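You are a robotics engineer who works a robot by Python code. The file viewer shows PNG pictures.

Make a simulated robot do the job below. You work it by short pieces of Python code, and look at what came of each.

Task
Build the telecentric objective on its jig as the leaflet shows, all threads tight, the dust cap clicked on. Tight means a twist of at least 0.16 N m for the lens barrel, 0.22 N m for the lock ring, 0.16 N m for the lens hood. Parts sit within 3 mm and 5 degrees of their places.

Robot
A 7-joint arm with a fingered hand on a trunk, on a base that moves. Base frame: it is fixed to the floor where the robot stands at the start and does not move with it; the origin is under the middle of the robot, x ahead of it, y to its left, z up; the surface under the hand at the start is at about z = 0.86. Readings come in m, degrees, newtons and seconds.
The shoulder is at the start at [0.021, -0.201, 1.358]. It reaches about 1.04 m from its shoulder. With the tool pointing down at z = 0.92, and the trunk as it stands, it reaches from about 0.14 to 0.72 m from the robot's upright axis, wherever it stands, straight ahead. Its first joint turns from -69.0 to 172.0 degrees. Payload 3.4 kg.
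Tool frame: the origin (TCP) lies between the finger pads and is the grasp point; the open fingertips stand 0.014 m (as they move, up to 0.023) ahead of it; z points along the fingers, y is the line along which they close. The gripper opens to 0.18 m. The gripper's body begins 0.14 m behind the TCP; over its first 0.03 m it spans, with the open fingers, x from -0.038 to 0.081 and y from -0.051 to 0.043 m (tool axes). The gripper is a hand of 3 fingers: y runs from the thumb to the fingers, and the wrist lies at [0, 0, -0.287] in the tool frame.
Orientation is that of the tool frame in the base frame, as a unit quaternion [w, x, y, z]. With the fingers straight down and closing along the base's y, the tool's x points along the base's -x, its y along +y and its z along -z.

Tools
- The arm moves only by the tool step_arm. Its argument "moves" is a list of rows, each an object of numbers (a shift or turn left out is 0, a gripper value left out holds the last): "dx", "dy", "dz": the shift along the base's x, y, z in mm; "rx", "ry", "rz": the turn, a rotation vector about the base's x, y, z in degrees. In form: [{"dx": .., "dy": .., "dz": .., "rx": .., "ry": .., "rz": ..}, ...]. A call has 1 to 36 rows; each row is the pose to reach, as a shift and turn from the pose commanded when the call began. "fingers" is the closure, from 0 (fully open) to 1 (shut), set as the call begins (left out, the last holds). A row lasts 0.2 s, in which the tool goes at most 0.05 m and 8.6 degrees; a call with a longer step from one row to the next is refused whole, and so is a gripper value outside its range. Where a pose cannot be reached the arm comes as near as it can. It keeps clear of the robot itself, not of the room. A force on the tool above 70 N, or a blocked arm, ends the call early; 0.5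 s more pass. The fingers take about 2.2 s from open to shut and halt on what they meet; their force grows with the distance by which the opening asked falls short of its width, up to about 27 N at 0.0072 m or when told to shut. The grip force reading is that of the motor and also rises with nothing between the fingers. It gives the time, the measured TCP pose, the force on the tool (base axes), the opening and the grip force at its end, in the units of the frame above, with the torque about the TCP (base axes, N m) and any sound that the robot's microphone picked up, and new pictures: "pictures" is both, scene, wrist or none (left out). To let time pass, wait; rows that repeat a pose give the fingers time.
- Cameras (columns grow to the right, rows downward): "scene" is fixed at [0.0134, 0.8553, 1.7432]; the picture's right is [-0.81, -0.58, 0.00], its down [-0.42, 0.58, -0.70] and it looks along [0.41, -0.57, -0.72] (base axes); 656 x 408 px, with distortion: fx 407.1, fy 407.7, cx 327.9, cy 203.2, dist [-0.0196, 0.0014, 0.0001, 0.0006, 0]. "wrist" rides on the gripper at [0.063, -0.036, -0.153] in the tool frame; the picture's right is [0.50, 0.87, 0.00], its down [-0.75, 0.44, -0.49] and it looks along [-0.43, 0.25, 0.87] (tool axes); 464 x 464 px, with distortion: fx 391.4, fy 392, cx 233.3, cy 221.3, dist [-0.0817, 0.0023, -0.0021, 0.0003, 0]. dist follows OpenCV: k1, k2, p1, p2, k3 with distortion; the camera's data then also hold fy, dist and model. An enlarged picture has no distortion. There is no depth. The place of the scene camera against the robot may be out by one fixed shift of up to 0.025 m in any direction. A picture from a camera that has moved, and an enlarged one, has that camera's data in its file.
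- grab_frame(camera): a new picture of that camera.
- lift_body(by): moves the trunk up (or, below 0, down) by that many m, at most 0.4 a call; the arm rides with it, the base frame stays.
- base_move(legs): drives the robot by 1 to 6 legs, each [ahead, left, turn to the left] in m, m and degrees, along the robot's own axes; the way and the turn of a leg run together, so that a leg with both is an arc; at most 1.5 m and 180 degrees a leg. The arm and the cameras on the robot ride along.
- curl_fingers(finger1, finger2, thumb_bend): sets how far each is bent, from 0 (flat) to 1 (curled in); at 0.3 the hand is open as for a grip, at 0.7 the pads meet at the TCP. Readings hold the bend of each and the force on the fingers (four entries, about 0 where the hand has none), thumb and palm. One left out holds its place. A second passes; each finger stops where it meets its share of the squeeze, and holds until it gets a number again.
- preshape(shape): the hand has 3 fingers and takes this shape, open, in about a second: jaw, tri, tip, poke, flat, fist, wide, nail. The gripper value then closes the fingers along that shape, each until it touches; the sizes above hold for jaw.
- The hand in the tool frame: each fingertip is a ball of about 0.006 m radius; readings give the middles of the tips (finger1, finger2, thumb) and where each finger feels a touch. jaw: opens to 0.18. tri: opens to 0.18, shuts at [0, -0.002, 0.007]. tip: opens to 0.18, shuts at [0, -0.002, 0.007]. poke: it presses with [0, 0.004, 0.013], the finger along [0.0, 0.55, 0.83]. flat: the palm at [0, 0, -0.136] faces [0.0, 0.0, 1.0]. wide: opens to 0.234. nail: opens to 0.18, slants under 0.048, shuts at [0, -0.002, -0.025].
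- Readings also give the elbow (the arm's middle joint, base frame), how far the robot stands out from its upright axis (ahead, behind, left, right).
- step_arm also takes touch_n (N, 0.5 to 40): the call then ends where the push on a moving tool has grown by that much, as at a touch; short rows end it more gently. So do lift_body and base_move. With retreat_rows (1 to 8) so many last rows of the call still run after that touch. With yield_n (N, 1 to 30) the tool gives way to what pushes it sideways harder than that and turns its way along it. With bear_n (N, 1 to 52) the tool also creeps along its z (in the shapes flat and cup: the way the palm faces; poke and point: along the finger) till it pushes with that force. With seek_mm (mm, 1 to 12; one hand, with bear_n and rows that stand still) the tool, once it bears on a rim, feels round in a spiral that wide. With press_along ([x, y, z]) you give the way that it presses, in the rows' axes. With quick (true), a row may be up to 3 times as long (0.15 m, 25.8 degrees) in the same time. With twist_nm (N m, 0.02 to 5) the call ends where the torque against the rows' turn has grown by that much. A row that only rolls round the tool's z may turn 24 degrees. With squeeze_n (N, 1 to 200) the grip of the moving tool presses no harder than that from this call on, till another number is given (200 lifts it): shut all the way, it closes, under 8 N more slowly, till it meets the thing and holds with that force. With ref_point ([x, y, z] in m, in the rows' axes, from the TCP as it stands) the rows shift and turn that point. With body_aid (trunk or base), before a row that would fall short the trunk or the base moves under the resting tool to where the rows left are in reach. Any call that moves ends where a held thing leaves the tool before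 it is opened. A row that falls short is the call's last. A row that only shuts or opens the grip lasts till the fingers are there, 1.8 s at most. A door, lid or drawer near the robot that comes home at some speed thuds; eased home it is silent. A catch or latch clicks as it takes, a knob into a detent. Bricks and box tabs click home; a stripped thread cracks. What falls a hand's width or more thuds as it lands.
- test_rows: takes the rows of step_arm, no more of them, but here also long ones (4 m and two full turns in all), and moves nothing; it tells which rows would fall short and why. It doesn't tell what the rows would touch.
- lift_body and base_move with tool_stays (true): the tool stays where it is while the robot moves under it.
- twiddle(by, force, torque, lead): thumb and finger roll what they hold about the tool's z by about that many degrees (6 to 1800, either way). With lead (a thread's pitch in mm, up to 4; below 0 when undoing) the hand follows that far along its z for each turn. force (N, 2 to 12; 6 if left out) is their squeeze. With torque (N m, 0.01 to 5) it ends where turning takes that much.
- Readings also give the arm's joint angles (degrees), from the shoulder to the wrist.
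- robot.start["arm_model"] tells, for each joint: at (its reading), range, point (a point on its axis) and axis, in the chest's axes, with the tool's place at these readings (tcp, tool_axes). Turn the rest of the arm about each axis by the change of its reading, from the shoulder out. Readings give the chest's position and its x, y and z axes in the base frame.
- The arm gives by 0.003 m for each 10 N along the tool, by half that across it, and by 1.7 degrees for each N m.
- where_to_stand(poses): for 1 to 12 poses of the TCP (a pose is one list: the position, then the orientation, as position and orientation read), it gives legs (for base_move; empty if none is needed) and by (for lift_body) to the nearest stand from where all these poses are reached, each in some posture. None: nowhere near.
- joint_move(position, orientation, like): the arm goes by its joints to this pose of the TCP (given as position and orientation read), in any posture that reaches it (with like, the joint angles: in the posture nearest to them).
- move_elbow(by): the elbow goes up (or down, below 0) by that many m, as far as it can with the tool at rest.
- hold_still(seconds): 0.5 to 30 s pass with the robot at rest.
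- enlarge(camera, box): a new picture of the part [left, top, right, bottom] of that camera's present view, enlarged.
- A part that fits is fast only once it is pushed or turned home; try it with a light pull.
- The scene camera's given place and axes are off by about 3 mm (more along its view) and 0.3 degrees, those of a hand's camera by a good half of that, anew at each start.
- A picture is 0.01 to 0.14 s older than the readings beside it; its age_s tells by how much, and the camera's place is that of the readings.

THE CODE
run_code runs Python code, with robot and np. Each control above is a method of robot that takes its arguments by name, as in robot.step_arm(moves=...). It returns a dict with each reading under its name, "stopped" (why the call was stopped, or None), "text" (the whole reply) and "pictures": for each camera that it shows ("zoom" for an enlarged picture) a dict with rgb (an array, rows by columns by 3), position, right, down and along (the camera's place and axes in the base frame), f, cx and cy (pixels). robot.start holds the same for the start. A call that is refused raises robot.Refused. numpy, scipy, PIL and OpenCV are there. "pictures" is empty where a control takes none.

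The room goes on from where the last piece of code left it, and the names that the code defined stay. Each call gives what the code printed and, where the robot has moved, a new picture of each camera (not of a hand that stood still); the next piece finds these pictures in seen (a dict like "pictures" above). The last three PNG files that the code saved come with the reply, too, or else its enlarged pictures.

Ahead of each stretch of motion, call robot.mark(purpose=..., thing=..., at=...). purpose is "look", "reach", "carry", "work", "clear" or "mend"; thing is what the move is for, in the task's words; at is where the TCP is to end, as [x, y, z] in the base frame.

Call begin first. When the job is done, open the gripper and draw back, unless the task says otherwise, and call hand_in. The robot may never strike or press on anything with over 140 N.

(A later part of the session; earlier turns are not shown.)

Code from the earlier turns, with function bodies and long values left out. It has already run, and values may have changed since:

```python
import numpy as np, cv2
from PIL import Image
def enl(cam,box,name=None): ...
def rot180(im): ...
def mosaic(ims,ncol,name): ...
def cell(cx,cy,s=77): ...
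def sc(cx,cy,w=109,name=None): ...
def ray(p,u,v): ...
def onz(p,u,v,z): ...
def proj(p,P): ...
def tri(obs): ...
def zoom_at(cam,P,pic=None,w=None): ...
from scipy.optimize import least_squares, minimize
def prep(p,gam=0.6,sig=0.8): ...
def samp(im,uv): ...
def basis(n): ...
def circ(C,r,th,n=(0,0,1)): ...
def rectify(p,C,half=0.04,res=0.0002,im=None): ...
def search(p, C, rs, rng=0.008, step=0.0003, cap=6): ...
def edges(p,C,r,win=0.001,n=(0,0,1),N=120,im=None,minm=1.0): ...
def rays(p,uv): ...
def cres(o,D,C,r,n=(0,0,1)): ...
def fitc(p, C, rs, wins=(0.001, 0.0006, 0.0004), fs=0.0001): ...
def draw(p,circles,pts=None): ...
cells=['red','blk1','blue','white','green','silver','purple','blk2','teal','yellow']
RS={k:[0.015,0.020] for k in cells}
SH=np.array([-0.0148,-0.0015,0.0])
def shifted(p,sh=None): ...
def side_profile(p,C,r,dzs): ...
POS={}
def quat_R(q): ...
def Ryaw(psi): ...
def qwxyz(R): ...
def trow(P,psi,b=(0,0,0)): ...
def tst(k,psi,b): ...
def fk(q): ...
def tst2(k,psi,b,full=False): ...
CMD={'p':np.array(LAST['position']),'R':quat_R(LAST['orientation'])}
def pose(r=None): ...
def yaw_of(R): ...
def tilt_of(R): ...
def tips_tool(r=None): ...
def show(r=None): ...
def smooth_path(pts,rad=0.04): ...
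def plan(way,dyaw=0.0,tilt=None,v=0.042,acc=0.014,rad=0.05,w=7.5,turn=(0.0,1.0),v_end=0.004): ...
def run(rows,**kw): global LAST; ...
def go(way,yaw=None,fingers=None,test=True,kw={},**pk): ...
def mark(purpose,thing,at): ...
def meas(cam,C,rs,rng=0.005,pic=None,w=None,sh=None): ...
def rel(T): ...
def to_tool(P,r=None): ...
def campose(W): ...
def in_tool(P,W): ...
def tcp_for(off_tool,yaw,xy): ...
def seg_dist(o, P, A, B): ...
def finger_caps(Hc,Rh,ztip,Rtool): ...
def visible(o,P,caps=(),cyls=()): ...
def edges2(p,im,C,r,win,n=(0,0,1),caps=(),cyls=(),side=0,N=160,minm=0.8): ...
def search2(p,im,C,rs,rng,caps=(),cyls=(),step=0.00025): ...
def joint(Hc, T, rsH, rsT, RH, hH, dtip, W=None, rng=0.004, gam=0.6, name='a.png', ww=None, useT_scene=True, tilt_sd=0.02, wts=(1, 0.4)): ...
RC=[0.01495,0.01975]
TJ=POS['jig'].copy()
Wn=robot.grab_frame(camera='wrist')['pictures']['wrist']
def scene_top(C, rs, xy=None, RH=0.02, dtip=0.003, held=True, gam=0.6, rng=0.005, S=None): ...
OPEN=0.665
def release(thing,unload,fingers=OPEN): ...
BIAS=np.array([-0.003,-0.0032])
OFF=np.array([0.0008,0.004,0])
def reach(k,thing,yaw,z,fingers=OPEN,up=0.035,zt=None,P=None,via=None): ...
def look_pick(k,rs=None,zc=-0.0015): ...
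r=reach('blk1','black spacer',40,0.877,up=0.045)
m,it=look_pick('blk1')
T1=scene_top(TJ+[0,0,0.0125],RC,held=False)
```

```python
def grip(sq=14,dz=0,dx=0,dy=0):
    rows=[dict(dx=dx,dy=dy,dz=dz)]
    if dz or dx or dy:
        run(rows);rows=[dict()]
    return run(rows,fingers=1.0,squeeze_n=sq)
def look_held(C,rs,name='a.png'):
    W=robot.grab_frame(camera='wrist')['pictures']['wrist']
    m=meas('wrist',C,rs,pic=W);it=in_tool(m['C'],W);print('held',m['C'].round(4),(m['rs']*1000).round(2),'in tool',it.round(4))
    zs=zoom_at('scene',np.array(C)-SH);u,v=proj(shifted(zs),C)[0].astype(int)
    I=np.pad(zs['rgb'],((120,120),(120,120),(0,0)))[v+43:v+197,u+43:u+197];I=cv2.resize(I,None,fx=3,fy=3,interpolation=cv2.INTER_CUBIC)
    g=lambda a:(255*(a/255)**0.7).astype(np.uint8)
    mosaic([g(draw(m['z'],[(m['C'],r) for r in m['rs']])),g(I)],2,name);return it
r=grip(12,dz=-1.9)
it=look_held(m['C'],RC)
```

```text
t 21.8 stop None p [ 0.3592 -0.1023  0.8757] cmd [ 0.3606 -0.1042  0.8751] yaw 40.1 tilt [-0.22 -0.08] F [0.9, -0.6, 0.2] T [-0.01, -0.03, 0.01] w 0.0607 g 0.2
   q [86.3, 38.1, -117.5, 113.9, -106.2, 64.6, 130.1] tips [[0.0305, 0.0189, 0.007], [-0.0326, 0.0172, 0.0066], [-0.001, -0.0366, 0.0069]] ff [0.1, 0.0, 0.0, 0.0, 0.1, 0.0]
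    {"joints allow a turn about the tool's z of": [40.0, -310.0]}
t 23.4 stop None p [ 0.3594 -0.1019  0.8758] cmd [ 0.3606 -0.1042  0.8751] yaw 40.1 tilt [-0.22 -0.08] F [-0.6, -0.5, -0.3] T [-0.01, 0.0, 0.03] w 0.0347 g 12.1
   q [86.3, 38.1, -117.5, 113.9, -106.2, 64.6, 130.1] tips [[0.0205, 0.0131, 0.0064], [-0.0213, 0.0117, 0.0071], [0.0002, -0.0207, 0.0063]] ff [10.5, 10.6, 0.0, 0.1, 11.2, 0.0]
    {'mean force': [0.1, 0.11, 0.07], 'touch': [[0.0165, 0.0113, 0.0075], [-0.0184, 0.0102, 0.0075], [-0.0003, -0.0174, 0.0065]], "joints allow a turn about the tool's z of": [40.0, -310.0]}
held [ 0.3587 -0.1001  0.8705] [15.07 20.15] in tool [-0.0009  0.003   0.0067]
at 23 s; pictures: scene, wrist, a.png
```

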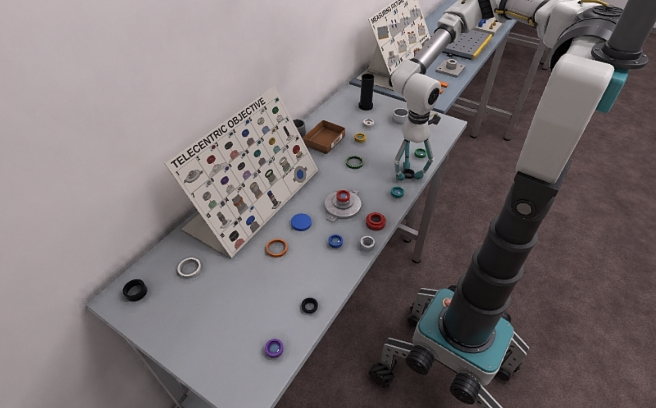

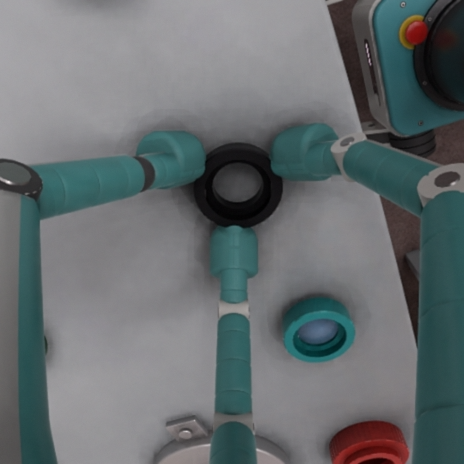

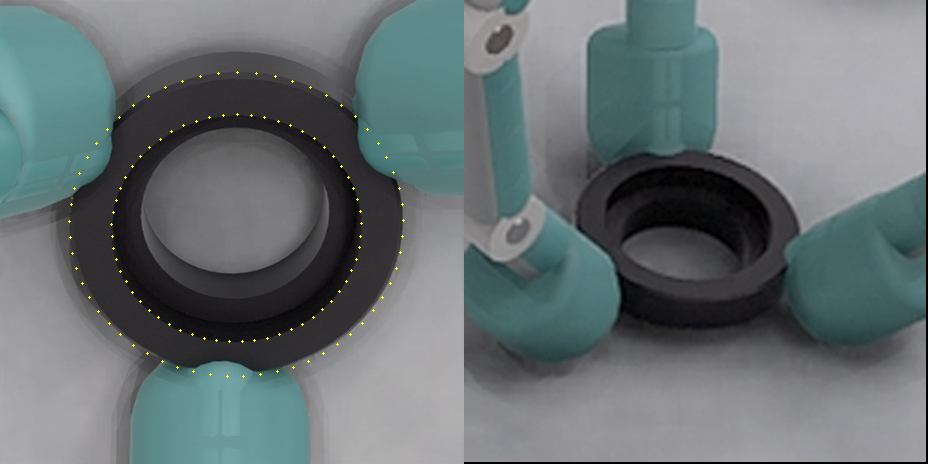

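```python
JC=np.array([0.4547,0.1322])   # jig axis in commanded coordinates
def carry(thing,it,zseat,hover=0.021,yaw=40,lift=0.05,via=None,zc=None):
    xy=tcp_for(it,yaw,JC);p=CMD['p'];mark('carry',thing,[xy[0],xy[1],zseat])
    zh=zseat+hover;z2=zc or zh+0.025
    z1=max(p[2]+lift,min(z2,p[2]+lift+0.5*(z2-p[2])))
    return go([[p[0],p[1],z1]]+(via or [])+[[xy[0],xy[1],z2],[xy[0],xy[1],zh]],yaw=yaw,turn=(0.1,0.9),rad=0.035)
def align(it,T,rsH=RC,rsT=RC,RH=0.02,hH=0.012,dtip=0.003,**kw):
    Wn=robot.grab_frame(camera='wrist')['pictures']['wrist'];pc,Rc=campose(Wn)
    return joint(pc+Rc.apply(it),T,rsH,rsT,RH,hH,dtip,W=Wn,**kw)
r=carry('black spacer',it,0.9175)
J=align(it,T1,hH=0.008,dtip=0.002,gam=0.45)
```

```text
t 26.2 stop None p [0.4561 0.1306 0.9403] cmd [0.456  0.1293 0.9385] yaw 40.1 tilt [-0.15  0.07] F [0.1, -0.1, -0.9] T [0.05, -0.04, 0.01] w 0.0347 g 12.1
   q [88.0, 5.2, -106.9, 81.4, -89.7, 72.8, 126.4] tips [[0.0205, 0.0131, 0.0064], [-0.0213, 0.0117, 0.0071], [0.0002, -0.0207, 0.0063]] ff [10.9, 11.0, 0.1, 0.0, 10.9, 0.0]
    {'touch': [[0.0171, 0.0105, 0.0062], [-0.0177, 0.0104, 0.0072], [-0.0002, -0.0172, 0.0056]], "joints allow a turn about the tool's z of": [40.0, -290.0]}
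held [0.4591 0.1389 0.9371] held-target mm [ 1.32  3.38 30.69] dW [2.5 4.  2.9] tilt deg [-0.75  0.13] r [15.08 20.   13.58 19.12] res 0.051 n [156, 100, 31, 56, 69, 42]
   target in scene now [-0.04  0.06  0.  ] [14.77 20.44]
   in tool [-0.0011  0.0029  0.0068]
at 26 s; pictures: scene, wrist, a.png
```

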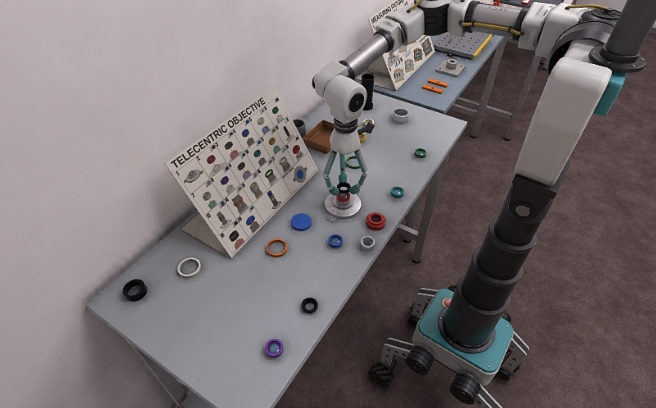

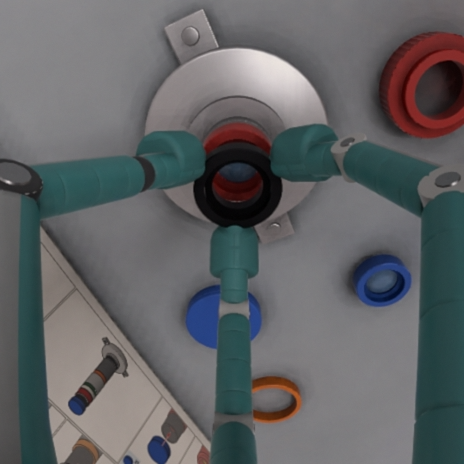

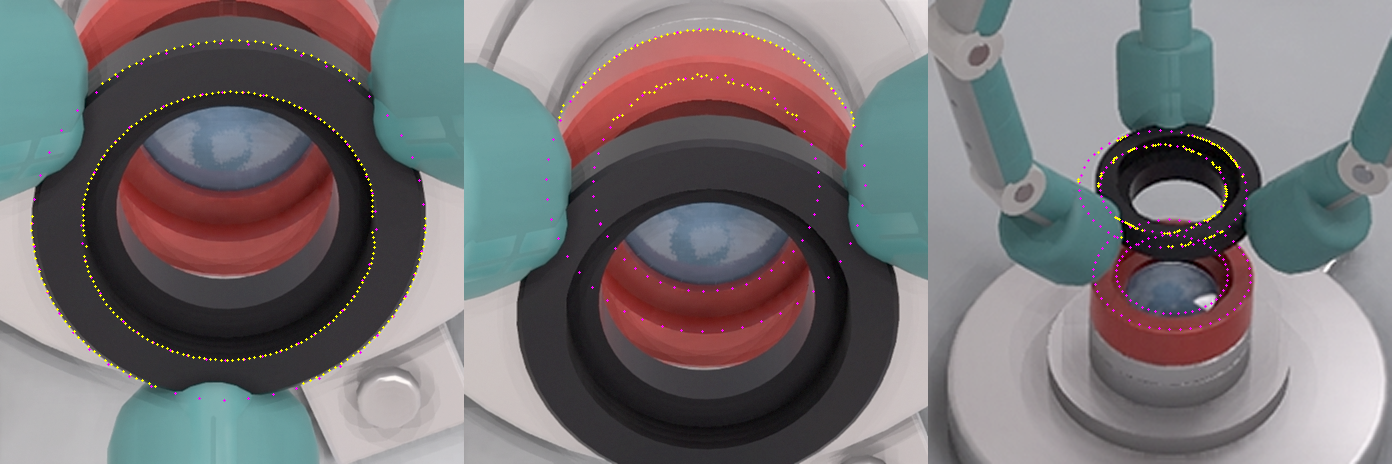

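```python
import inspect
DW0=np.array([0.002,0.001,0.0])
def joint(Hc,T,rsH,rsT,RH,hH,dtip,W=None,rng=0.003,rngT=0.0025,gam=0.6,name='a.png',ww=None,useT_scene=True,tilt_sd=0.02,wts=(1,0.4),wtsT=None,dW0=None):
    dW0=DW0 if dW0 is None else np.array(dW0);wtsT=wtsT or wts
    W=W or robot.grab_frame(camera='wrist')['pictures']['wrist'];Rt=campose(W)[1]
    S=robot.grab_frame(camera='scene')['pictures']['scene']
    Hc=np.array(Hc,float);T=np.array(T,float)
    d=(Hc-W['position'])@W['along'];w=ww or int(2*(max(rsH)+0.004)/d*391)
    zH=zoom_at('wrist',Hc,W,w);d=(T-W['position'])@W['along'];zT=zoom_at('wrist',T,W,max(77,int(2*(max(rsT)+0.008)/d*391)))
    sH=shifted(zoom_at('scene',Hc-SH,S));sT=sH if abs(Hc[2]-T[2])<0.05 else shifted(zoom_at('scene',T-SH,S))
    im={id(z):prep(z,gam) for z in (zH,zT,sH,sT)}
    def occ(H): return finger_caps(H,RH,H[2]-dtip,Rt),[(H,RH+0.0008,H[2]-hH,H[2])]
    Hw=search2(zH,im[id(zH)],Hc,rsH,rng,occ(Hc)[0])
    Tw=search2(zT,im[id(zT)],T-dW0,rsT,rngT,*occ(Hw))
    dW=T-Tw
    Hs=search2(sH,im[id(sH)],Hw+dW,rsH,rng+0.0005,occ(Hw+dW)[0])
    def refit(z,C,rs,caps,cyls):
        C=C.copy();rs=list(rs);r0=list(rs);o=np.array(z['position'])
        for win in (0.0009,0.0006,0.00045):
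            EE=[edges2(z,im[id(z)],C,r,win,caps=caps,cyls=cyls) for r in rs];D=[rays(z,e) if len(e) else np.zeros((0,3)) for e in EE]
            f=lambda x:np.concatenate([cres(o,dd,np.array([x[0],x[1],C[2]]),x[2+i]) for i,dd in enumerate(D)]+[np.repeat((x[2:]-r0)*0.3,4)])
            s=least_squares(f,[C[0],C[1]]+rs,loss='cauchy',f_scale=0.0001,x_scale=0.001);C[:2]=s.x[:2];rs=list(s.x[2:])
        return C,rs,EE,D
    fHw=refit(zH,Hw,rsH,occ(Hw)[0],());fTw=refit(zT,Tw,rsT,*occ(Hw));fHs=refit(sH,Hs,rsH,occ(Hs)[0],())
    fTs=refit(sT,T.copy(),rsT,*occ(Hs)) if useT_scene else None
    nH,nT=len(rsH),len(rsT);oW=np.array(W['position']);oS=np.array(sH['position'])
    def f(x):
        H=x[:3];dw=x[3:6];n=[x[6],x[7],1];rh=x[8:8+nH];rt=x[8+nH:];out=[]
        for i in range(nH):
            out+=[wts[i]*cres(oW+dw,fHw[3][i],H,rh[i],n),0.6*wts[i]*cres(oS,fHs[3][i],H,rh[i],n)]
        for i in range(nT): out+=[wtsT[i]*cres(oW+dw,fTw[3][i],T,rt[i])]
        out+=[np.repeat((dw-dW0)*0.03,3),np.repeat((rh-rsH)*0.4,4),np.repeat((rt-rsT)*0.4,4),np.repeat(x[6:8]*0.00005/tilt_sd,2)]
        return np.concatenate(out)
    s=least_squares(f,np.r_[(Hw+dW+Hs)/2,dW,0,0,rsH,rsT],loss='soft_l1',f_scale=0.00008,x_scale=np.r_[[0.001]*6,0.02,0.02,[0.001]*(nH+nT)])
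    x=s.x;H=x[:3];dw=x[3:6];n=[x[6],x[7],1]
    print('held',H.round(4),'held-target mm',((H-T)*1000).round(2),'dW',(dw*1000).round(1),'tilt deg',np.degrees(x[6:8]).round(2),'r',(x[8:]*1000).round(2),'res',round(np.median(np.abs(s.fun))*1000,3),'n',[len(e) for ff in (fHw,fTw,fHs) for e in ff[2]])
    if fTs: print('   target in scene now',((fTs[0]-T)*1000).round(2),np.round(np.array(fTs[1])*1000,2))
    inh=in_tool(H-dw,W);print('   in tool',inh.round(4),'held - cmd',((H-CMD['p']-Rt.apply(inh))*1000).round(1))
    def dots(z,EE,cs,crop=None):
        I=(255*(z['rgb']/255)**min(0.7,gam+0.1)).astype(np.uint8)
        if crop is not None:
            u,v=proj(z,crop)[0].astype(int);I=np.pad(I,((120,120),(120,120),(0,0)))[v+4:v+236,u+4:u+236];I=cv2.resize(I,None,fx=2,fy=2,interpolation=cv2.INTER_CUBIC);tr=lambda uv:(uv-[u-116,v-116]+0.5)*2-0.5
        else: tr=lambda uv:uv
        I=np.ascontiguousarray(I)
        for C,r,nn in cs:
            for uv in tr(proj(z,circ(C,r,np.linspace(0,6.28,48),nn))): cv2.circle(I,(int(round(uv[0])),int(round(uv[1]))),1,(255,0,255),-1)
        for e in EE:
            for uv in tr(e): cv2.circle(I,(int(round(uv[0])),int(round(uv[1]))),1,(255,255,0),-1)
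        return I
    mosaic([dots(zH,fHw[2],[(H-dw,r,n) for r in x[8:8+nH]]),dots(zT,fTw[2],[(T-dw,r,(0,0,1)) for r in x[8+nH:]]),
            dots(sH,fHs[2],[(H,r,n) for r in x[8:8+nH]]+[(T,r,(0,0,1)) for r in x[8+nH:]],crop=H-[0,0,0.015])],3,name)
    return dict(H=H,rel=H-T,dW=dw,tilt=np.degrees(x[6:8]),inh=inh)
J=align(it,T1,hH=0.008,dtip=0.002,gam=0.45)
```

```text
held [0.4576 0.1347 0.9377] held-target mm [-0.19 -0.87 31.3 ] dW [1.4 0.9 1. ] tilt deg [-0.74  0.78] r [14.89 19.72 14.86 20.  ] res 0.027 n [155, 99, 30, 51, 128, 62]
   target in scene now [ 0.1  -0.03  0.  ] [14.88 19.61]
   in tool [-0.0001  0.0023  0.0044] held - cmd [3.  3.4 3.5]
at 26 s; pictures: a.png
```

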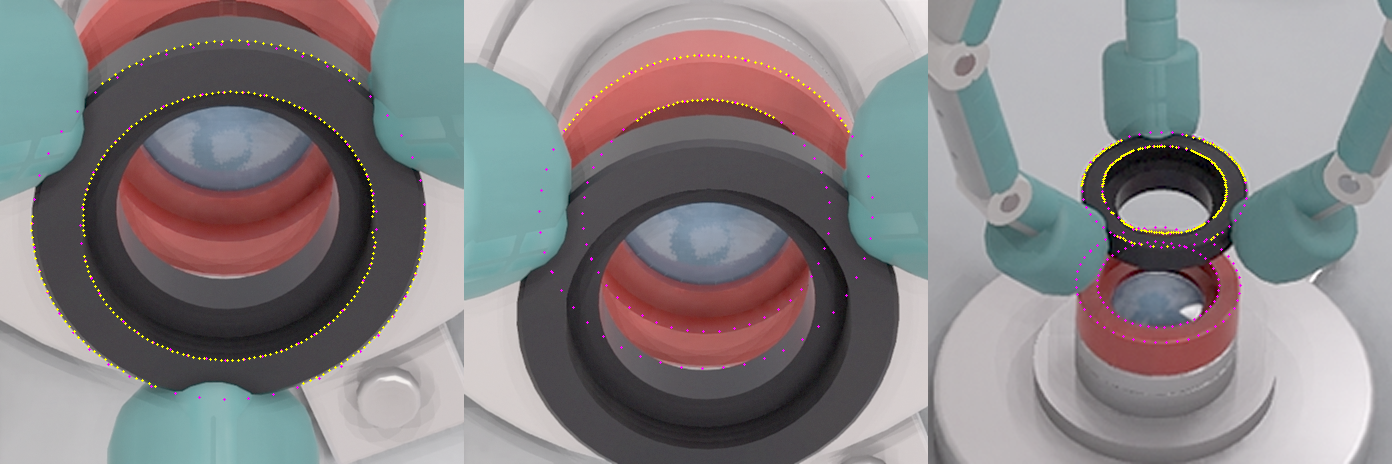

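```python
def seat(J,h,over=2.5,touch=6,extra=(0,0)):
    dx,dy,dz=-J['rel']*1000;dx+=extra[0];dy+=extra[1];D=dz+h
    zs=[D*0.2,D*0.4,D+8.5,D+5,D+2.5,D,D-over/2,D-over]
    fr=[0.5,0.9,1,1,1,1,1,1]
    return run([dict(dx=dx*f,dy=dy*f,dz=z) for z,f in zip(zs,fr)],touch_n=touch)
r=seat(J,8)
Q=scene_top(T1+[0,0,0.008],RC,gam=0.45);print('rise',(Q[2]-T1[2])*1000)
```

```text
t 28.2 stop None p [0.4553 0.1321 0.9167] cmd [0.4562 0.1302 0.9127] yaw 40.1 tilt [0.07 0.15] F [-0.6, 0.4, 3.7] T [-0.02, 0.06, -0.02] w 0.0361 g 12.8
   q [85.9, 4.6, -108.0, 79.8, -91.1, 71.1, 126.0] tips [[0.0198, 0.0119, 0.0061], [-0.0197, 0.0123, 0.006], [0.0002, -0.0207, 0.0063]] ff [12.4, 12.6, 0.0, 0.0, 11.1, 0.1]
    {'touch': [[0.0169, 0.012, 0.0073], [-0.0164, 0.0103, 0.0066], [0.0003, -0.0174, 0.0056]], "joints allow a turn about the tool's z of": [40.0, -290.0]}
scene: top on axis at z=0.9141, sideways 0.32 mm, r [14.88 19.54], n [135, 65]
rise 7.743512267490704
at 28 s; pictures: scene, wrist, s.png
```

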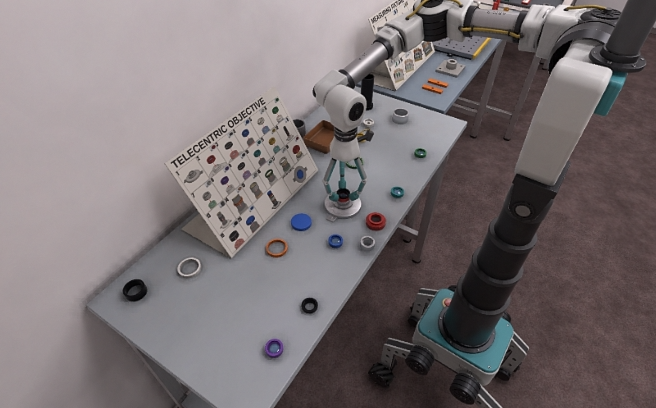

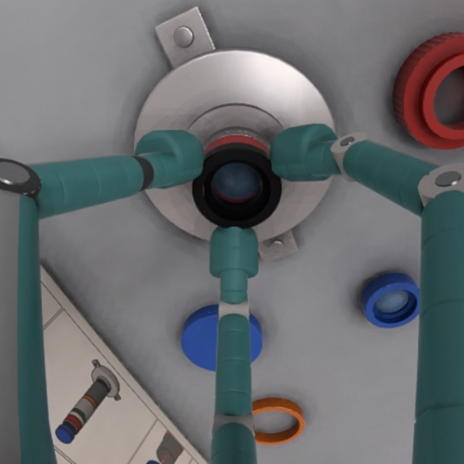

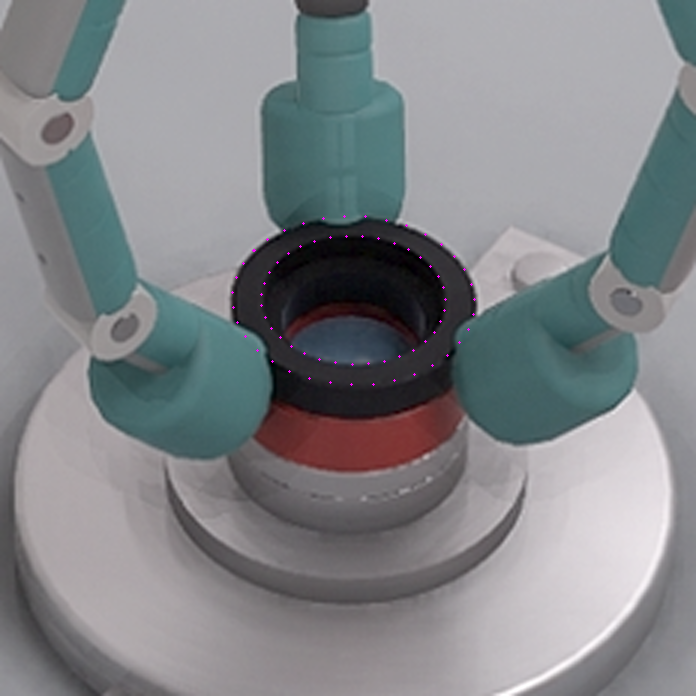

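```python
RAD={k:0.02 for k in cells};RAD.update(barrel=0.029,grip=0.029,orange=0.029,sleeve=0.0295,led=0.0295,diff=0.0295,lock=0.029,hood=0.026,cap=0.03)
DONE=['red','blk1']
def clearance(k,yaw,z,w=0.06):
    xy=tcp_for(OFF,yaw,POS[k]);caps=finger_caps(np.r_[xy,0],w/2+0.002,z-0.007,Ryaw(yaw));best=(9,None)
    obs=[(j,POS[j][:2],RAD[j],POS[j][2]) for j in RAD if j!=k and j not in DONE]+[('jig',TJ[:2],0.056,0.872)]
    for j,c,r_,top in obs:
        for A,B,rr in caps:
            for t in np.linspace(0,1,6):
                Q=A+(B-A)*t;dh=max(np.linalg.norm(Q[:2]-c)-r_,0);dv=max(Q[2]-top,0);d=np.hypot(dh,dv)-rr
                if d<best[0]: best=(d,j)
    return round(best[0]*1000,1),best[1]
for k in ['blue','white','green','silver']: print(k,[(y,clearance(k,y,0.877)) for y in (10,25,40,55,70)])
r=release('black spacer',2.0)
r=reach('blue','blue lens cell',25,0.8778,up=0.04,zt=0.945)
m,it=look_pick('blue')
T2=scene_top(Q,RC,held=False,gam=0.45)
```

```text
blue [(10, (np.float64(23.3), 'jig')), (25, (np.float64(16.2), 'silver')), (40, (np.float64(5.1), 'silver')), (55, (np.float64(0.4), 'silver')), (70, (np.float64(4.9), 'silver'))]
white [(10, (np.float64(23.8), 'barrel')), (25, (np.float64(8.5), 'barrel')), (40, (np.float64(5.3), 'barrel')), (55, (np.float64(16.5), 'barrel')), (70, (np.float64(13.1), 'yellow'))]
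green [(10, (np.float64(122.5), 'sleeve')), (25, (np.float64(108.2), 'sleeve')), (40, (np.float64(100.6), 'sleeve')), (55, (np.float64(101.3), 'sleeve')), (70, (np.float64(110.1), 'sleeve'))]
silver [(10, (np.float64(-11.1), 'lock')), (25, (np.float64(-10.0), 'lock')), (40, (np.float64(1.1), 'lock')), (55, (np.float64(16.1), 'lock')), (70, (np.float64(31.6), 'lock'))]
t 29.1 stop None p [0.4558 0.1318 0.9165] cmd [0.4562 0.1302 0.9147] yaw 40.1 tilt [0.11 0.04] F [-0.1, -0.3, 0.0] T [0.0, -0.01, 0.01] w 0.0488 g 0.0
   q [85.9, 4.6, -108.0, 79.8, -91.2, 71.2, 126.1] tips [[0.0258, 0.016, 0.0064], [-0.0257, 0.0145, 0.0064], [-0.0001, -0.0295, 0.0068]] ff [0.1, 0.1, 0.1, 0.0, 0.0, 0.0]
    {"joints allow a turn about the tool's z of": [40.0, -290.0]}
t 32.2 stop None p [0.3907 0.2617 0.8784] cmd [0.3921 0.2612 0.8778] yaw 25.4 tilt [ 0.05 -0.22] F [0.1, 0.8, 0.3] T [0.03, 0.02, -0.01] w 0.0591 g 0.1
   q [80.5, -15.1, -110.0, 65.4, -91.8, 70.5, 147.2] tips [[0.0305, 0.0185, 0.0076], [-0.031, 0.0183, 0.0087], [-0.0002, -0.0363, 0.0076]] ff [0.1, 0.0, 0.0, 0.1, 0.0, 0.1]
    {"joints allow a turn about the tool's z of": [20.0, -310.0]}
blue [0.3908 0.2648 0.8745] [15.11 20.12] in tool [0.0002 0.0042 0.0059]
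scene: top on axis at z=0.9164, sideways 4.51 mm, r [15.4  19.68], n [52, 47]
at 32 s; pictures: scene, wrist, s.png
```

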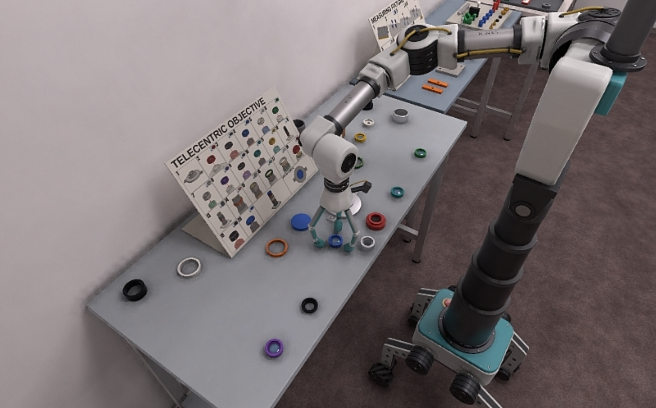

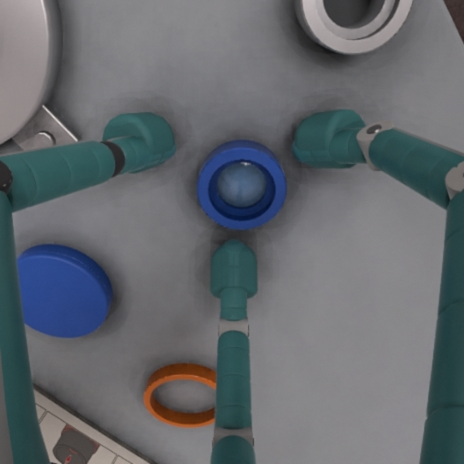

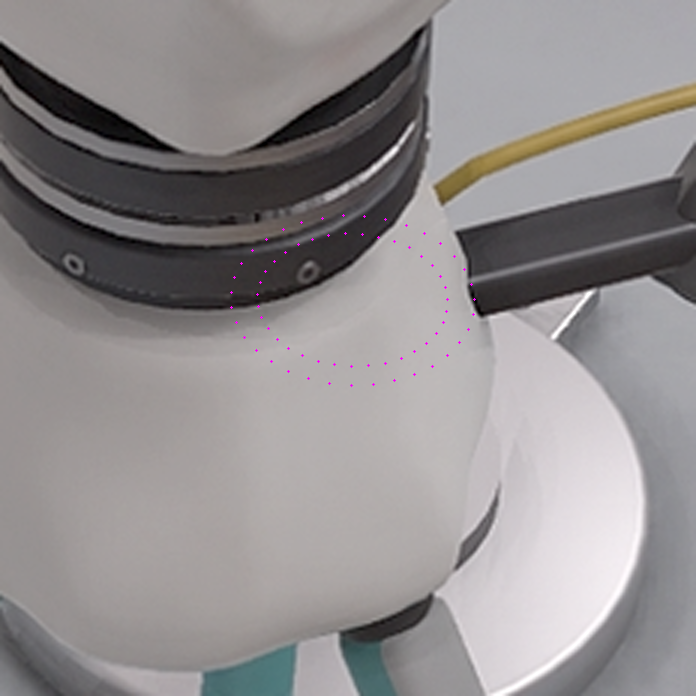

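```python
T2=Q.copy()
r=grip(12)
it=look_held(m['C'],RC,'b.png')
def zseat_for(zpick,T,spig=0.004): return zpick+(T[2]-spig-0.860)-0.001
r=carry('blue lens cell',it,zseat_for(CMD['p'][2],T2),hover=0.022)
J=align(it,T2,gam=0.45)
```

```text
t 33.7 stop None p [0.3907 0.2617 0.8786] cmd [0.3921 0.2612 0.8778] yaw 25.4 tilt [ 0.03 -0.11] F [-0.3, -0.9, 0.5] T [0.0, -0.02, 0.0] w 0.0336 g 12.0
   q [80.5, -15.1, -110.0, 65.4, -91.8, 70.5, 147.2] tips [[0.0222, 0.0131, 0.0075], [-0.0214, 0.0114, 0.0069], [0.0002, -0.0214, 0.0077]] ff [11.0, 10.7, 0.0, 0.1, 10.7, 0.0]
    {'mean force': [-0.36, -0.17, 0.11], 'touch': [[0.0181, 0.0106, 0.0085], [-0.0166, 0.0099, 0.0077], [0.0009, -0.018, 0.0076]], "joints allow a turn about the tool's z of": [20.0, -310.0]}
held [0.3916 0.2638 0.8745] [15.11 19.95] in tool [-0.0002  0.003   0.0061]
t 36.2 stop None p [0.4569 0.1315 0.9499] cmd [0.4565 0.1298 0.9489] yaw 39.8 tilt [-0.14 -0.29] F [-0.2, 0.2, -0.7] T [0.0, 0.02, -0.01] w 0.0341 g 11.7
   q [88.3, 5.1, -106.1, 81.3, -89.5, 74.1, 126.7] tips [[0.0222, 0.0131, 0.0075], [-0.0198, 0.0121, 0.0074], [0.0002, -0.0214, 0.0077]] ff [11.9, 11.2, 0.0, 0.1, 9.3, 0.0]
    {'touch': [[0.0191, 0.0117, 0.008], [-0.0174, 0.0111, 0.0081], [0.0014, -0.0168, 0.0078]], "joints allow a turn about the tool's z of": [40.0, -290.0]}
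held [0.4568 0.1354 0.9476] held-target mm [-0.81 -0.09 33.51] dW [2.2 2.4 1.9] tilt deg [-1.18  1.43] r [14.96 19.84 14.75 19.88] res 0.031 n [160, 90, 16, 51, 129, 60]
   target in scene now [-0.16  0.56  0.  ] [14.37 19.93]
   in tool [0.0006 0.0035 0.0049] held - cmd [3.  3.3 3.6]
at 36 s; pictures: scene, wrist, b.png, a.png
```

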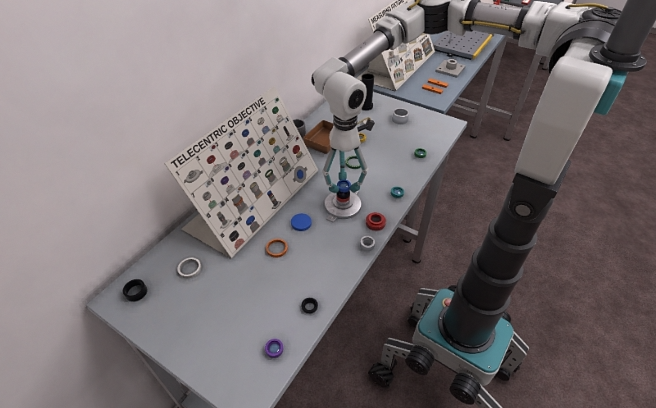

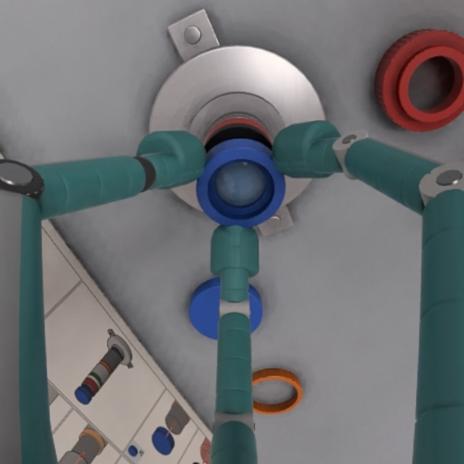

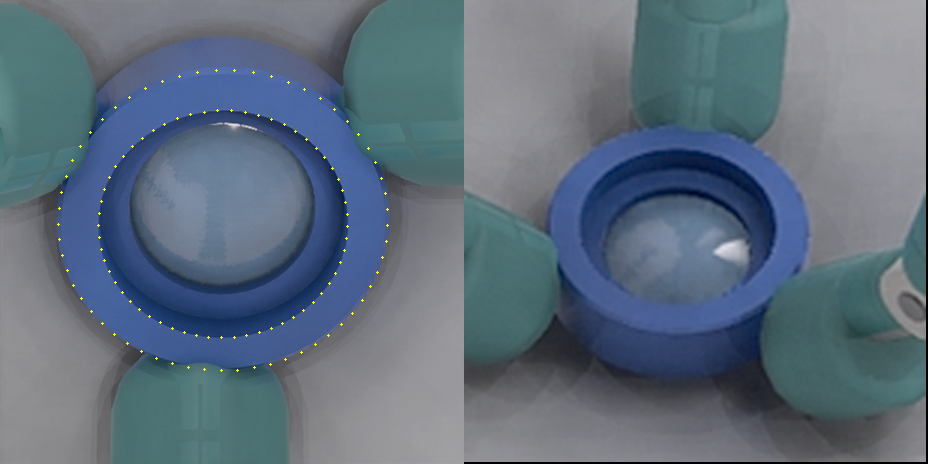

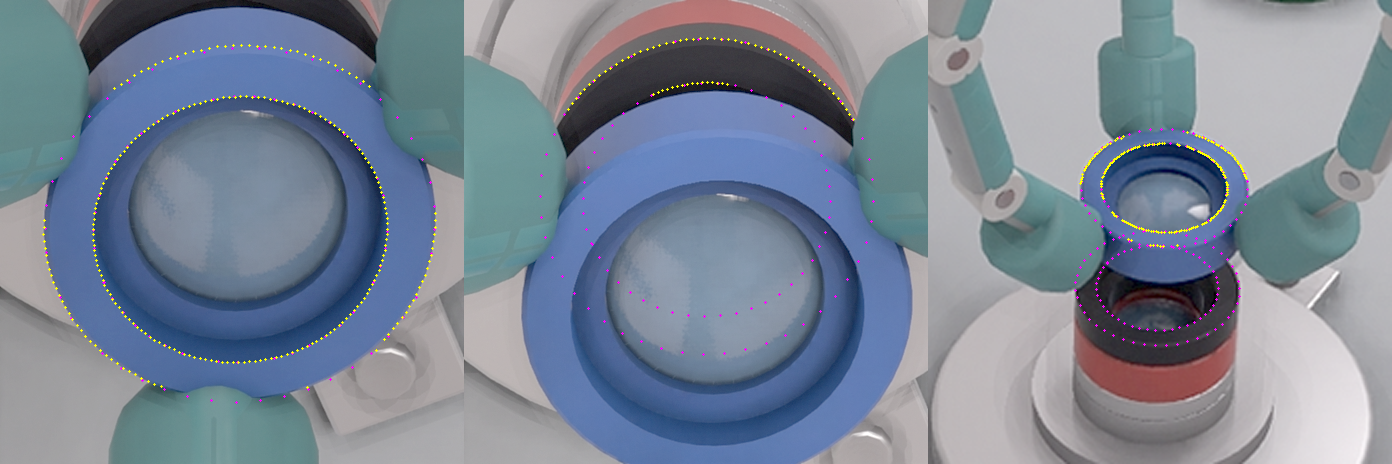

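```python
r=seat(J,12)
Q=scene_top(T2+[0,0,0.012],RC);print('rise',(Q[2]-T2[2])*1000)
```

```text
t 38.1 stop None p [0.4574 0.1318 0.9285] cmd [0.4573 0.1298 0.9249] yaw 40.2 tilt [0. 0.] F [-0.1, 0.1, 3.0] T [0.04, 0.06, 0.01] w 0.0341 g 11.7
   q [86.5, 5.0, -107.0, 80.3, -91.0, 72.3, 126.0] tips [[0.0222, 0.0131, 0.0075], [-0.0198, 0.0121, 0.0074], [0.0002, -0.0202, 0.006]] ff [13.5, 12.7, 0.2, 0.1, 9.7, 0.1]
    {'touch': [[0.0195, 0.0123, 0.0085], [-0.0167, 0.0107, 0.0072], [0.0002, -0.0167, 0.0076]], "joints allow a turn about the tool's z of": [40.0, -290.0]}
scene: top on axis at z=0.9267, sideways 0.57 mm, r [14.94 19.66], n [151, 65]
rise 12.526900175417577
at 38 s; pictures: scene, wrist, s.png
```

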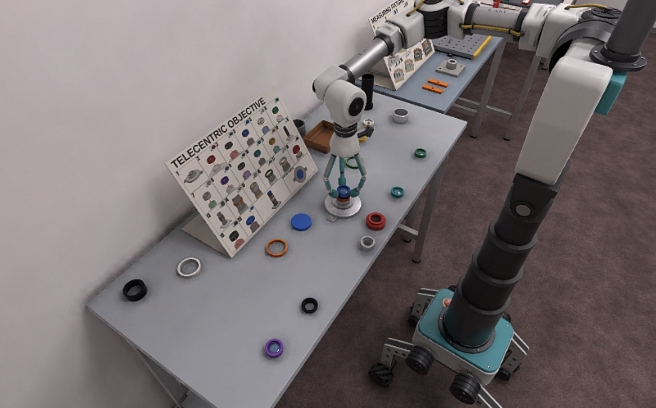

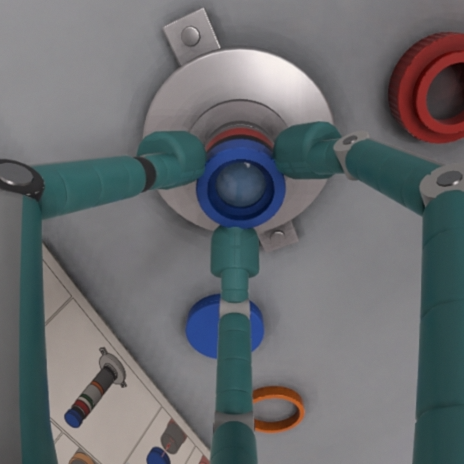

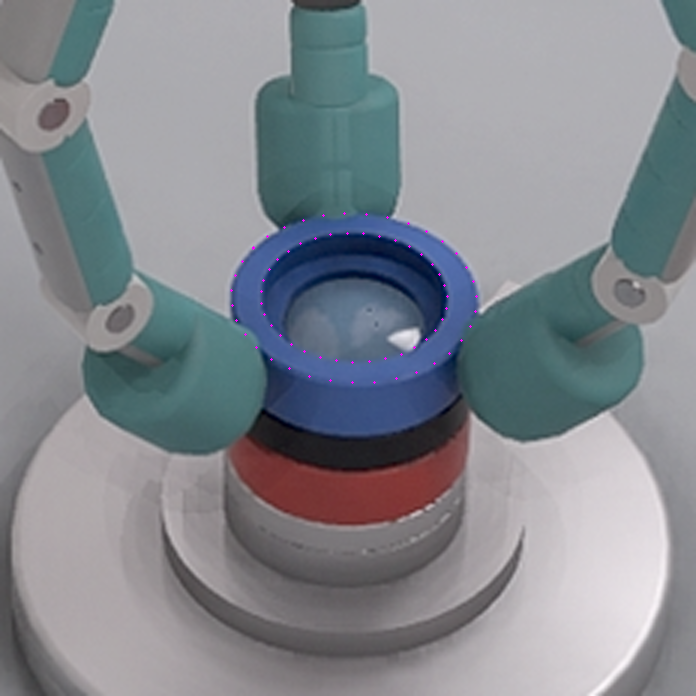

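```python
DONE.append('blue')
r=release('blue lens cell',1.8)
r=reach('white','white aperture stop',12,0.876,up=0.035,zt=0.94)
m,it=look_pick('white')
T3=scene_top(Q,RC,held=False)
```

```text
t 39.3 stop None p [0.4575 0.1316 0.928 ] cmd [0.4573 0.1298 0.9267] yaw 40.2 tilt [ 0.04 -0.11] F [1.0, -0.5, 0.2] T [-0.01, 0.01, -0.03] w 0.0583 g 0.0
   q [86.5, 4.9, -107.0, 80.4, -91.1, 72.3, 126.1] tips [[0.0312, 0.0196, 0.0073], [-0.0314, 0.0181, 0.007], [-0.0004, -0.0346, 0.0075]] ff [0.1, 0.1, 0.0, 0.1, 0.1, 0.1]
    {"joints allow a turn about the tool's z of": [40.0, -290.0]}
t 43.8 stop None p [ 0.6117 -0.2704  0.8769] cmd [ 0.6132 -0.2723  0.876 ] yaw 12.0 tilt [0.23 0.02] F [-0.5, -0.7, 0.4] T [0.01, 0.02, 0.01] w 0.0594 g 0.1
   q [81.8, 41.2, -107.5, 65.5, -86.5, 66.3, 102.6] tips [[0.0312, 0.0196, 0.0073], [-0.0318, 0.0176, 0.0077], [0.0005, -0.0372, 0.0075]] ff [0.0, 0.0, 0.1, 0.0, 0.0, 0.1]
    {"joints allow a turn about the tool's z of": [70.0, -270.0]}
white [ 0.6145 -0.2671  0.8725] [15.07 20.05] in tool [-0.0015  0.0034  0.0057]
scene: top on axis at z=0.9267, sideways 0.63 mm, r [14.91 19.6 ], n [148, 99]
at 44 s; pictures: scene, wrist, s.png
```

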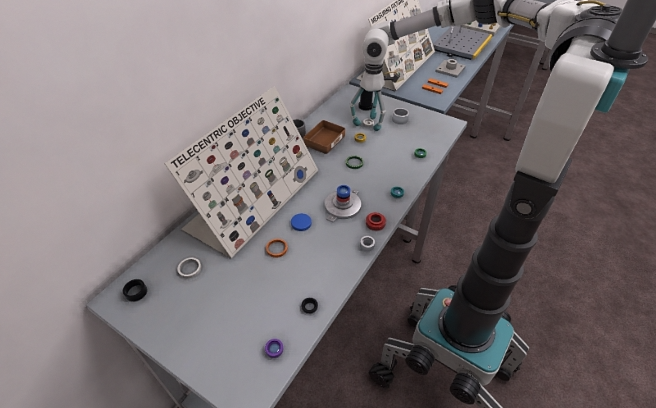

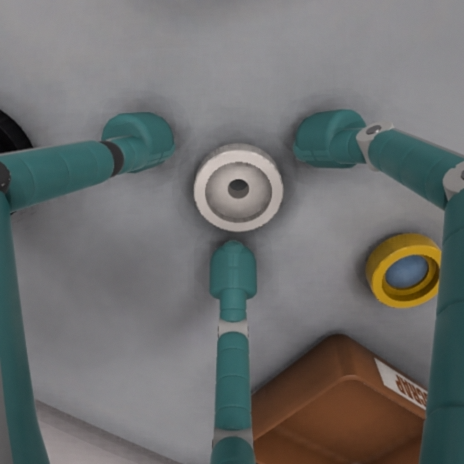

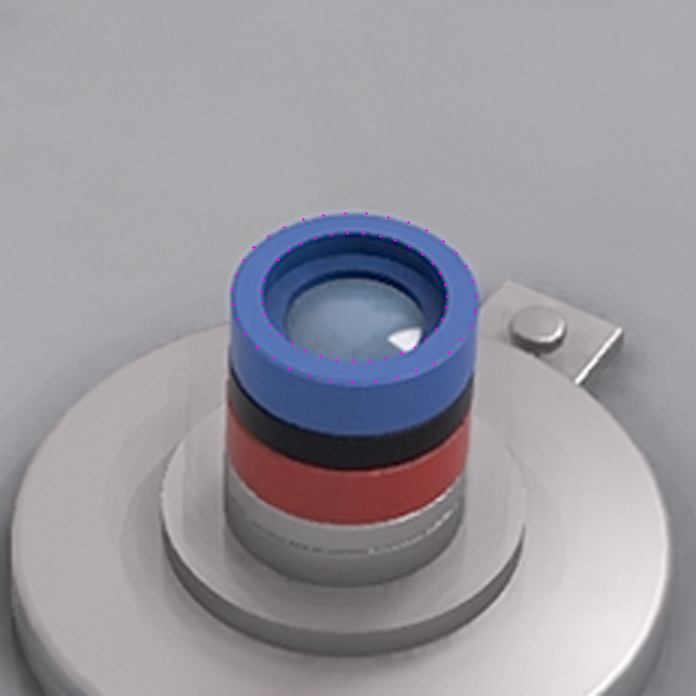

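```python
r=grip(12)
it=look_held(m['C'],RC,'b.png')
r=carry('white aperture stop',it,zseat_for(CMD['p'][2],T3),hover=0.022)
J=align(it,T3,hH=0.010)
```

```text
t 45.3 stop None p [ 0.6117 -0.2706  0.8769] cmd [ 0.6132 -0.2723  0.876 ] yaw 12.0 tilt [0.23 0.02] F [-0.5, 0.8, 0.5] T [-0.03, -0.01, 0.01] w 0.035 g 11.9
   q [81.8, 41.2, -107.5, 65.5, -86.5, 66.3, 102.6] tips [[0.0196, 0.0118, 0.0069], [-0.0205, 0.0125, 0.0071], [-0.0001, -0.0232, 0.0063]] ff [10.9, 10.8, 0.0, 0.1, 11.1, 0.0]
    {'mean force': [0.16, 0.18, 0.16], 'touch': [[0.0156, 0.0089, 0.0068], [-0.0175, 0.01, 0.0078], [0.0001, -0.0199, 0.007]], "joints allow a turn about the tool's z of": [70.0, -270.0]}
held [ 0.6159 -0.2697  0.8725] [15.1  20.12] in tool [-0.0023  0.0007  0.0057]
t 49.3 stop None p [0.4528 0.1328 0.9616] cmd [0.4534 0.1302 0.9597] yaw 39.9 tilt [-0.04  0.11] F [-0.4, -0.5, -0.8] T [0.0, 0.02, 0.02] w 0.035 g 11.7
   q [88.8, 5.4, -106.0, 82.4, -89.3, 73.9, 127.1] tips [[0.0182, 0.0121, 0.0069], [-0.0198, 0.0119, 0.0077], [-0.0001, -0.0232, 0.0063]] ff [10.7, 11.6, 0.1, 0.0, 11.0, 0.0]
    {'touch': [[0.0162, 0.0103, 0.0071], [-0.0166, 0.0097, 0.0067], [0.0001, -0.0194, 0.0068]], "joints allow a turn about the tool's z of": [50.0, -290.0]}
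held [0.4564 0.1358 0.96  ] held-target mm [-0.94  0.53 33.28] dW [3.1 3.2 0.7] tilt deg [-0.27 -0.18] r [14.96 19.78 14.93 19.35] res 0.021 n [160, 92, 44, 44, 141, 66]
   target in scene now [-0.16  0.19  0.  ] [14.82 20.29]
   in tool [-0.0011  0.0005  0.0037] held - cmd [2.5 4.5 4. ]
at 49 s; pictures: scene, wrist, b.png, a.png
```

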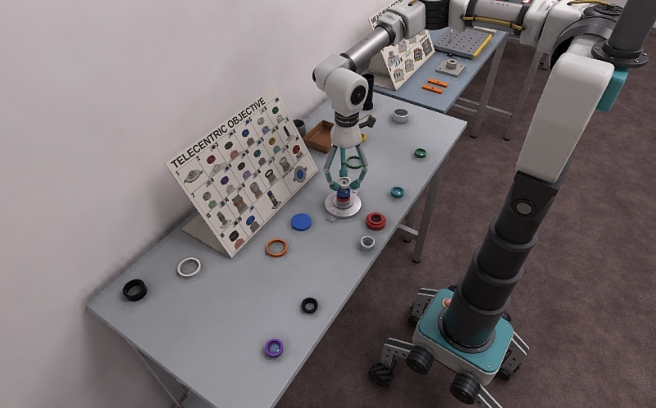

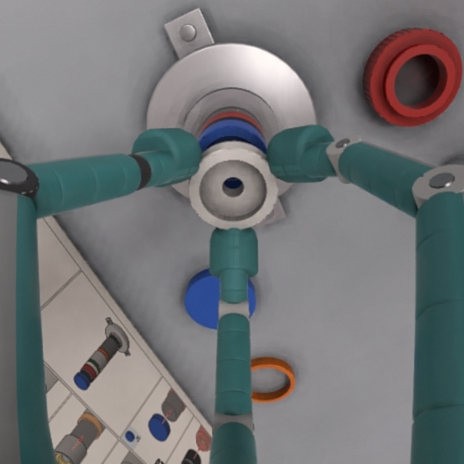

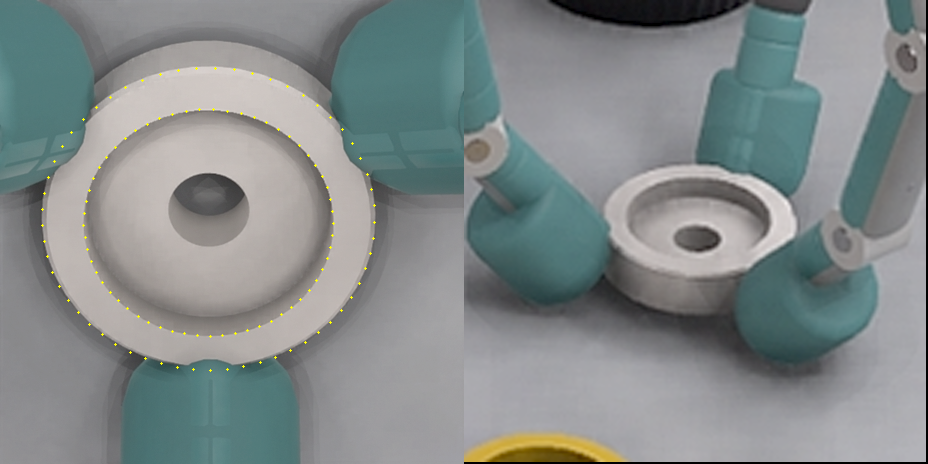

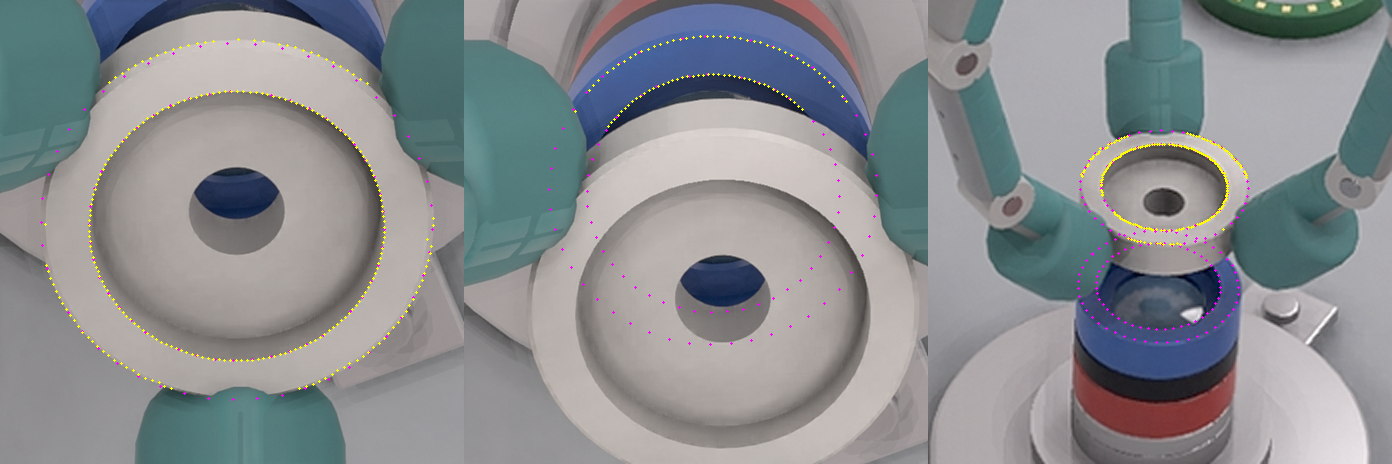

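```python
r=seat(J,10,extra=(0.35,0.22))
Q=scene_top(T3+[0,0,0.010],RC);print('rise',(Q[2]-T3[2])*1000)
```

```text
t 51.3 stop None p [0.4536 0.1331 0.9374] cmd [0.4547 0.1299 0.9339] yaw 40.1 tilt [-0.04  0.11] F [0.6, -0.8, 4.6] T [-0.04, 0.03, -0.01] w 0.0348 g 11.5
   q [86.7, 4.8, -107.1, 80.8, -90.7, 72.3, 126.5] tips [[0.0188, 0.0108, 0.0071], [-0.0198, 0.0119, 0.0077], [-0.0001, -0.0232, 0.0063]] ff [11.3, 11.9, 0.0, 0.0, 11.8, 0.0]
    {'touch': [[0.0161, 0.0099, 0.0058], [-0.0173, 0.0099, 0.0075], [-0.0001, -0.0194, 0.0063]], "joints allow a turn about the tool's z of": [40.0, -290.0]}
scene: top on axis at z=0.9367, sideways 0.31 mm, r [14.93 19.61], n [144, 58]
rise 10.014538488982815
at 51 s; pictures: scene, wrist, s.png
```

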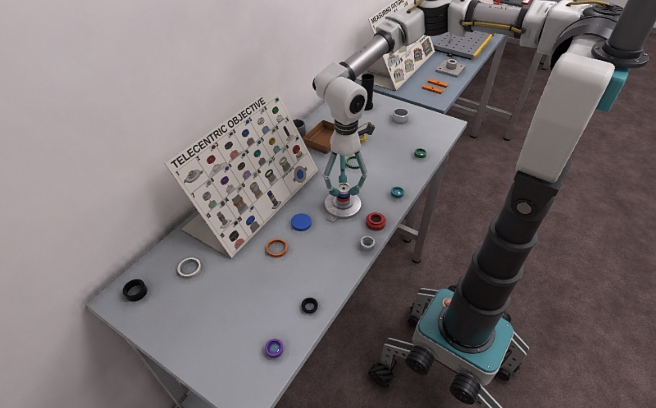

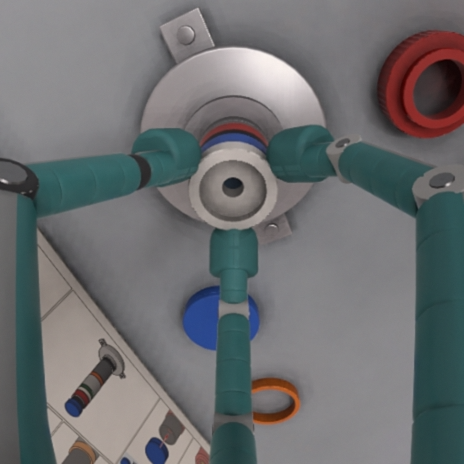

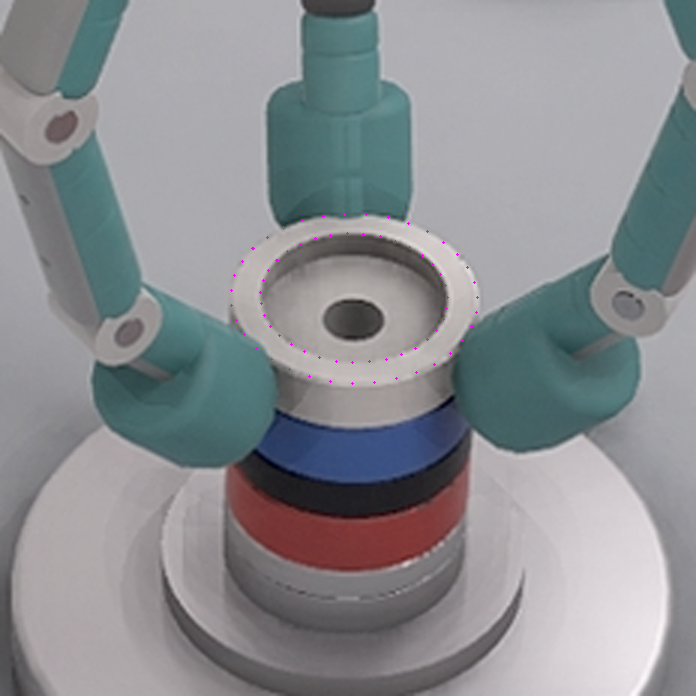

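```python
DONE.append('white');OFF=np.array([0.0003,0.003,0])
r=release('white aperture stop',2.2)
r=reach('green','green lens cell',40,0.8775,up=0.035,zt=0.94)
m,it=look_pick('green')
T4=scene_top(Q,RC,held=False)
```

```text
t 52.3 stop None p [0.4541 0.1329 0.9374] cmd [0.4547 0.1299 0.9361] yaw 40.0 tilt [-0.15  0.07] F [0.4, 0.1, -0.3] T [0.01, 0.02, -0.03] w 0.0518 g 0.1
   q [86.8, 4.9, -107.1, 80.8, -90.7, 72.4, 126.5] tips [[0.0285, 0.0162, 0.0077], [-0.0278, 0.0161, 0.0071], [-0.0001, -0.0316, 0.0069]] ff [0.0, 0.1, 0.0, 0.0, 0.1, 0.0]
    {"joints allow a turn about the tool's z of": [40.0, -290.0]}
t 55.7 stop None p [ 0.3755 -0.2191  0.8787] cmd [ 0.3759 -0.2202  0.8775] yaw 40.0 tilt [-0.15  0.07] F [-0.5, -0.2, 0.1] T [-0.02, -0.01, -0.02] w 0.0593 g 0.1
   q [87.3, 55.9, -119.0, 113.7, -105.4, 62.5, 112.0] tips [[0.031, 0.018, 0.0081], [-0.0312, 0.0176, 0.007], [0.0009, -0.036, 0.0078]] ff [0.1, 0.0, 0.0, 0.0, 0.0, 0.1]
    {"joints allow a turn about the tool's z of": [60.0, -280.0]}
green [ 0.3757 -0.2163  0.8745] [15.02 19.95] in tool [-0.0008  0.0022  0.0049]
scene: top on axis at z=0.9369, sideways 0.33 mm, r [14.93 19.65], n [154, 112]
at 56 s; pictures: scene, wrist, s.png
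```

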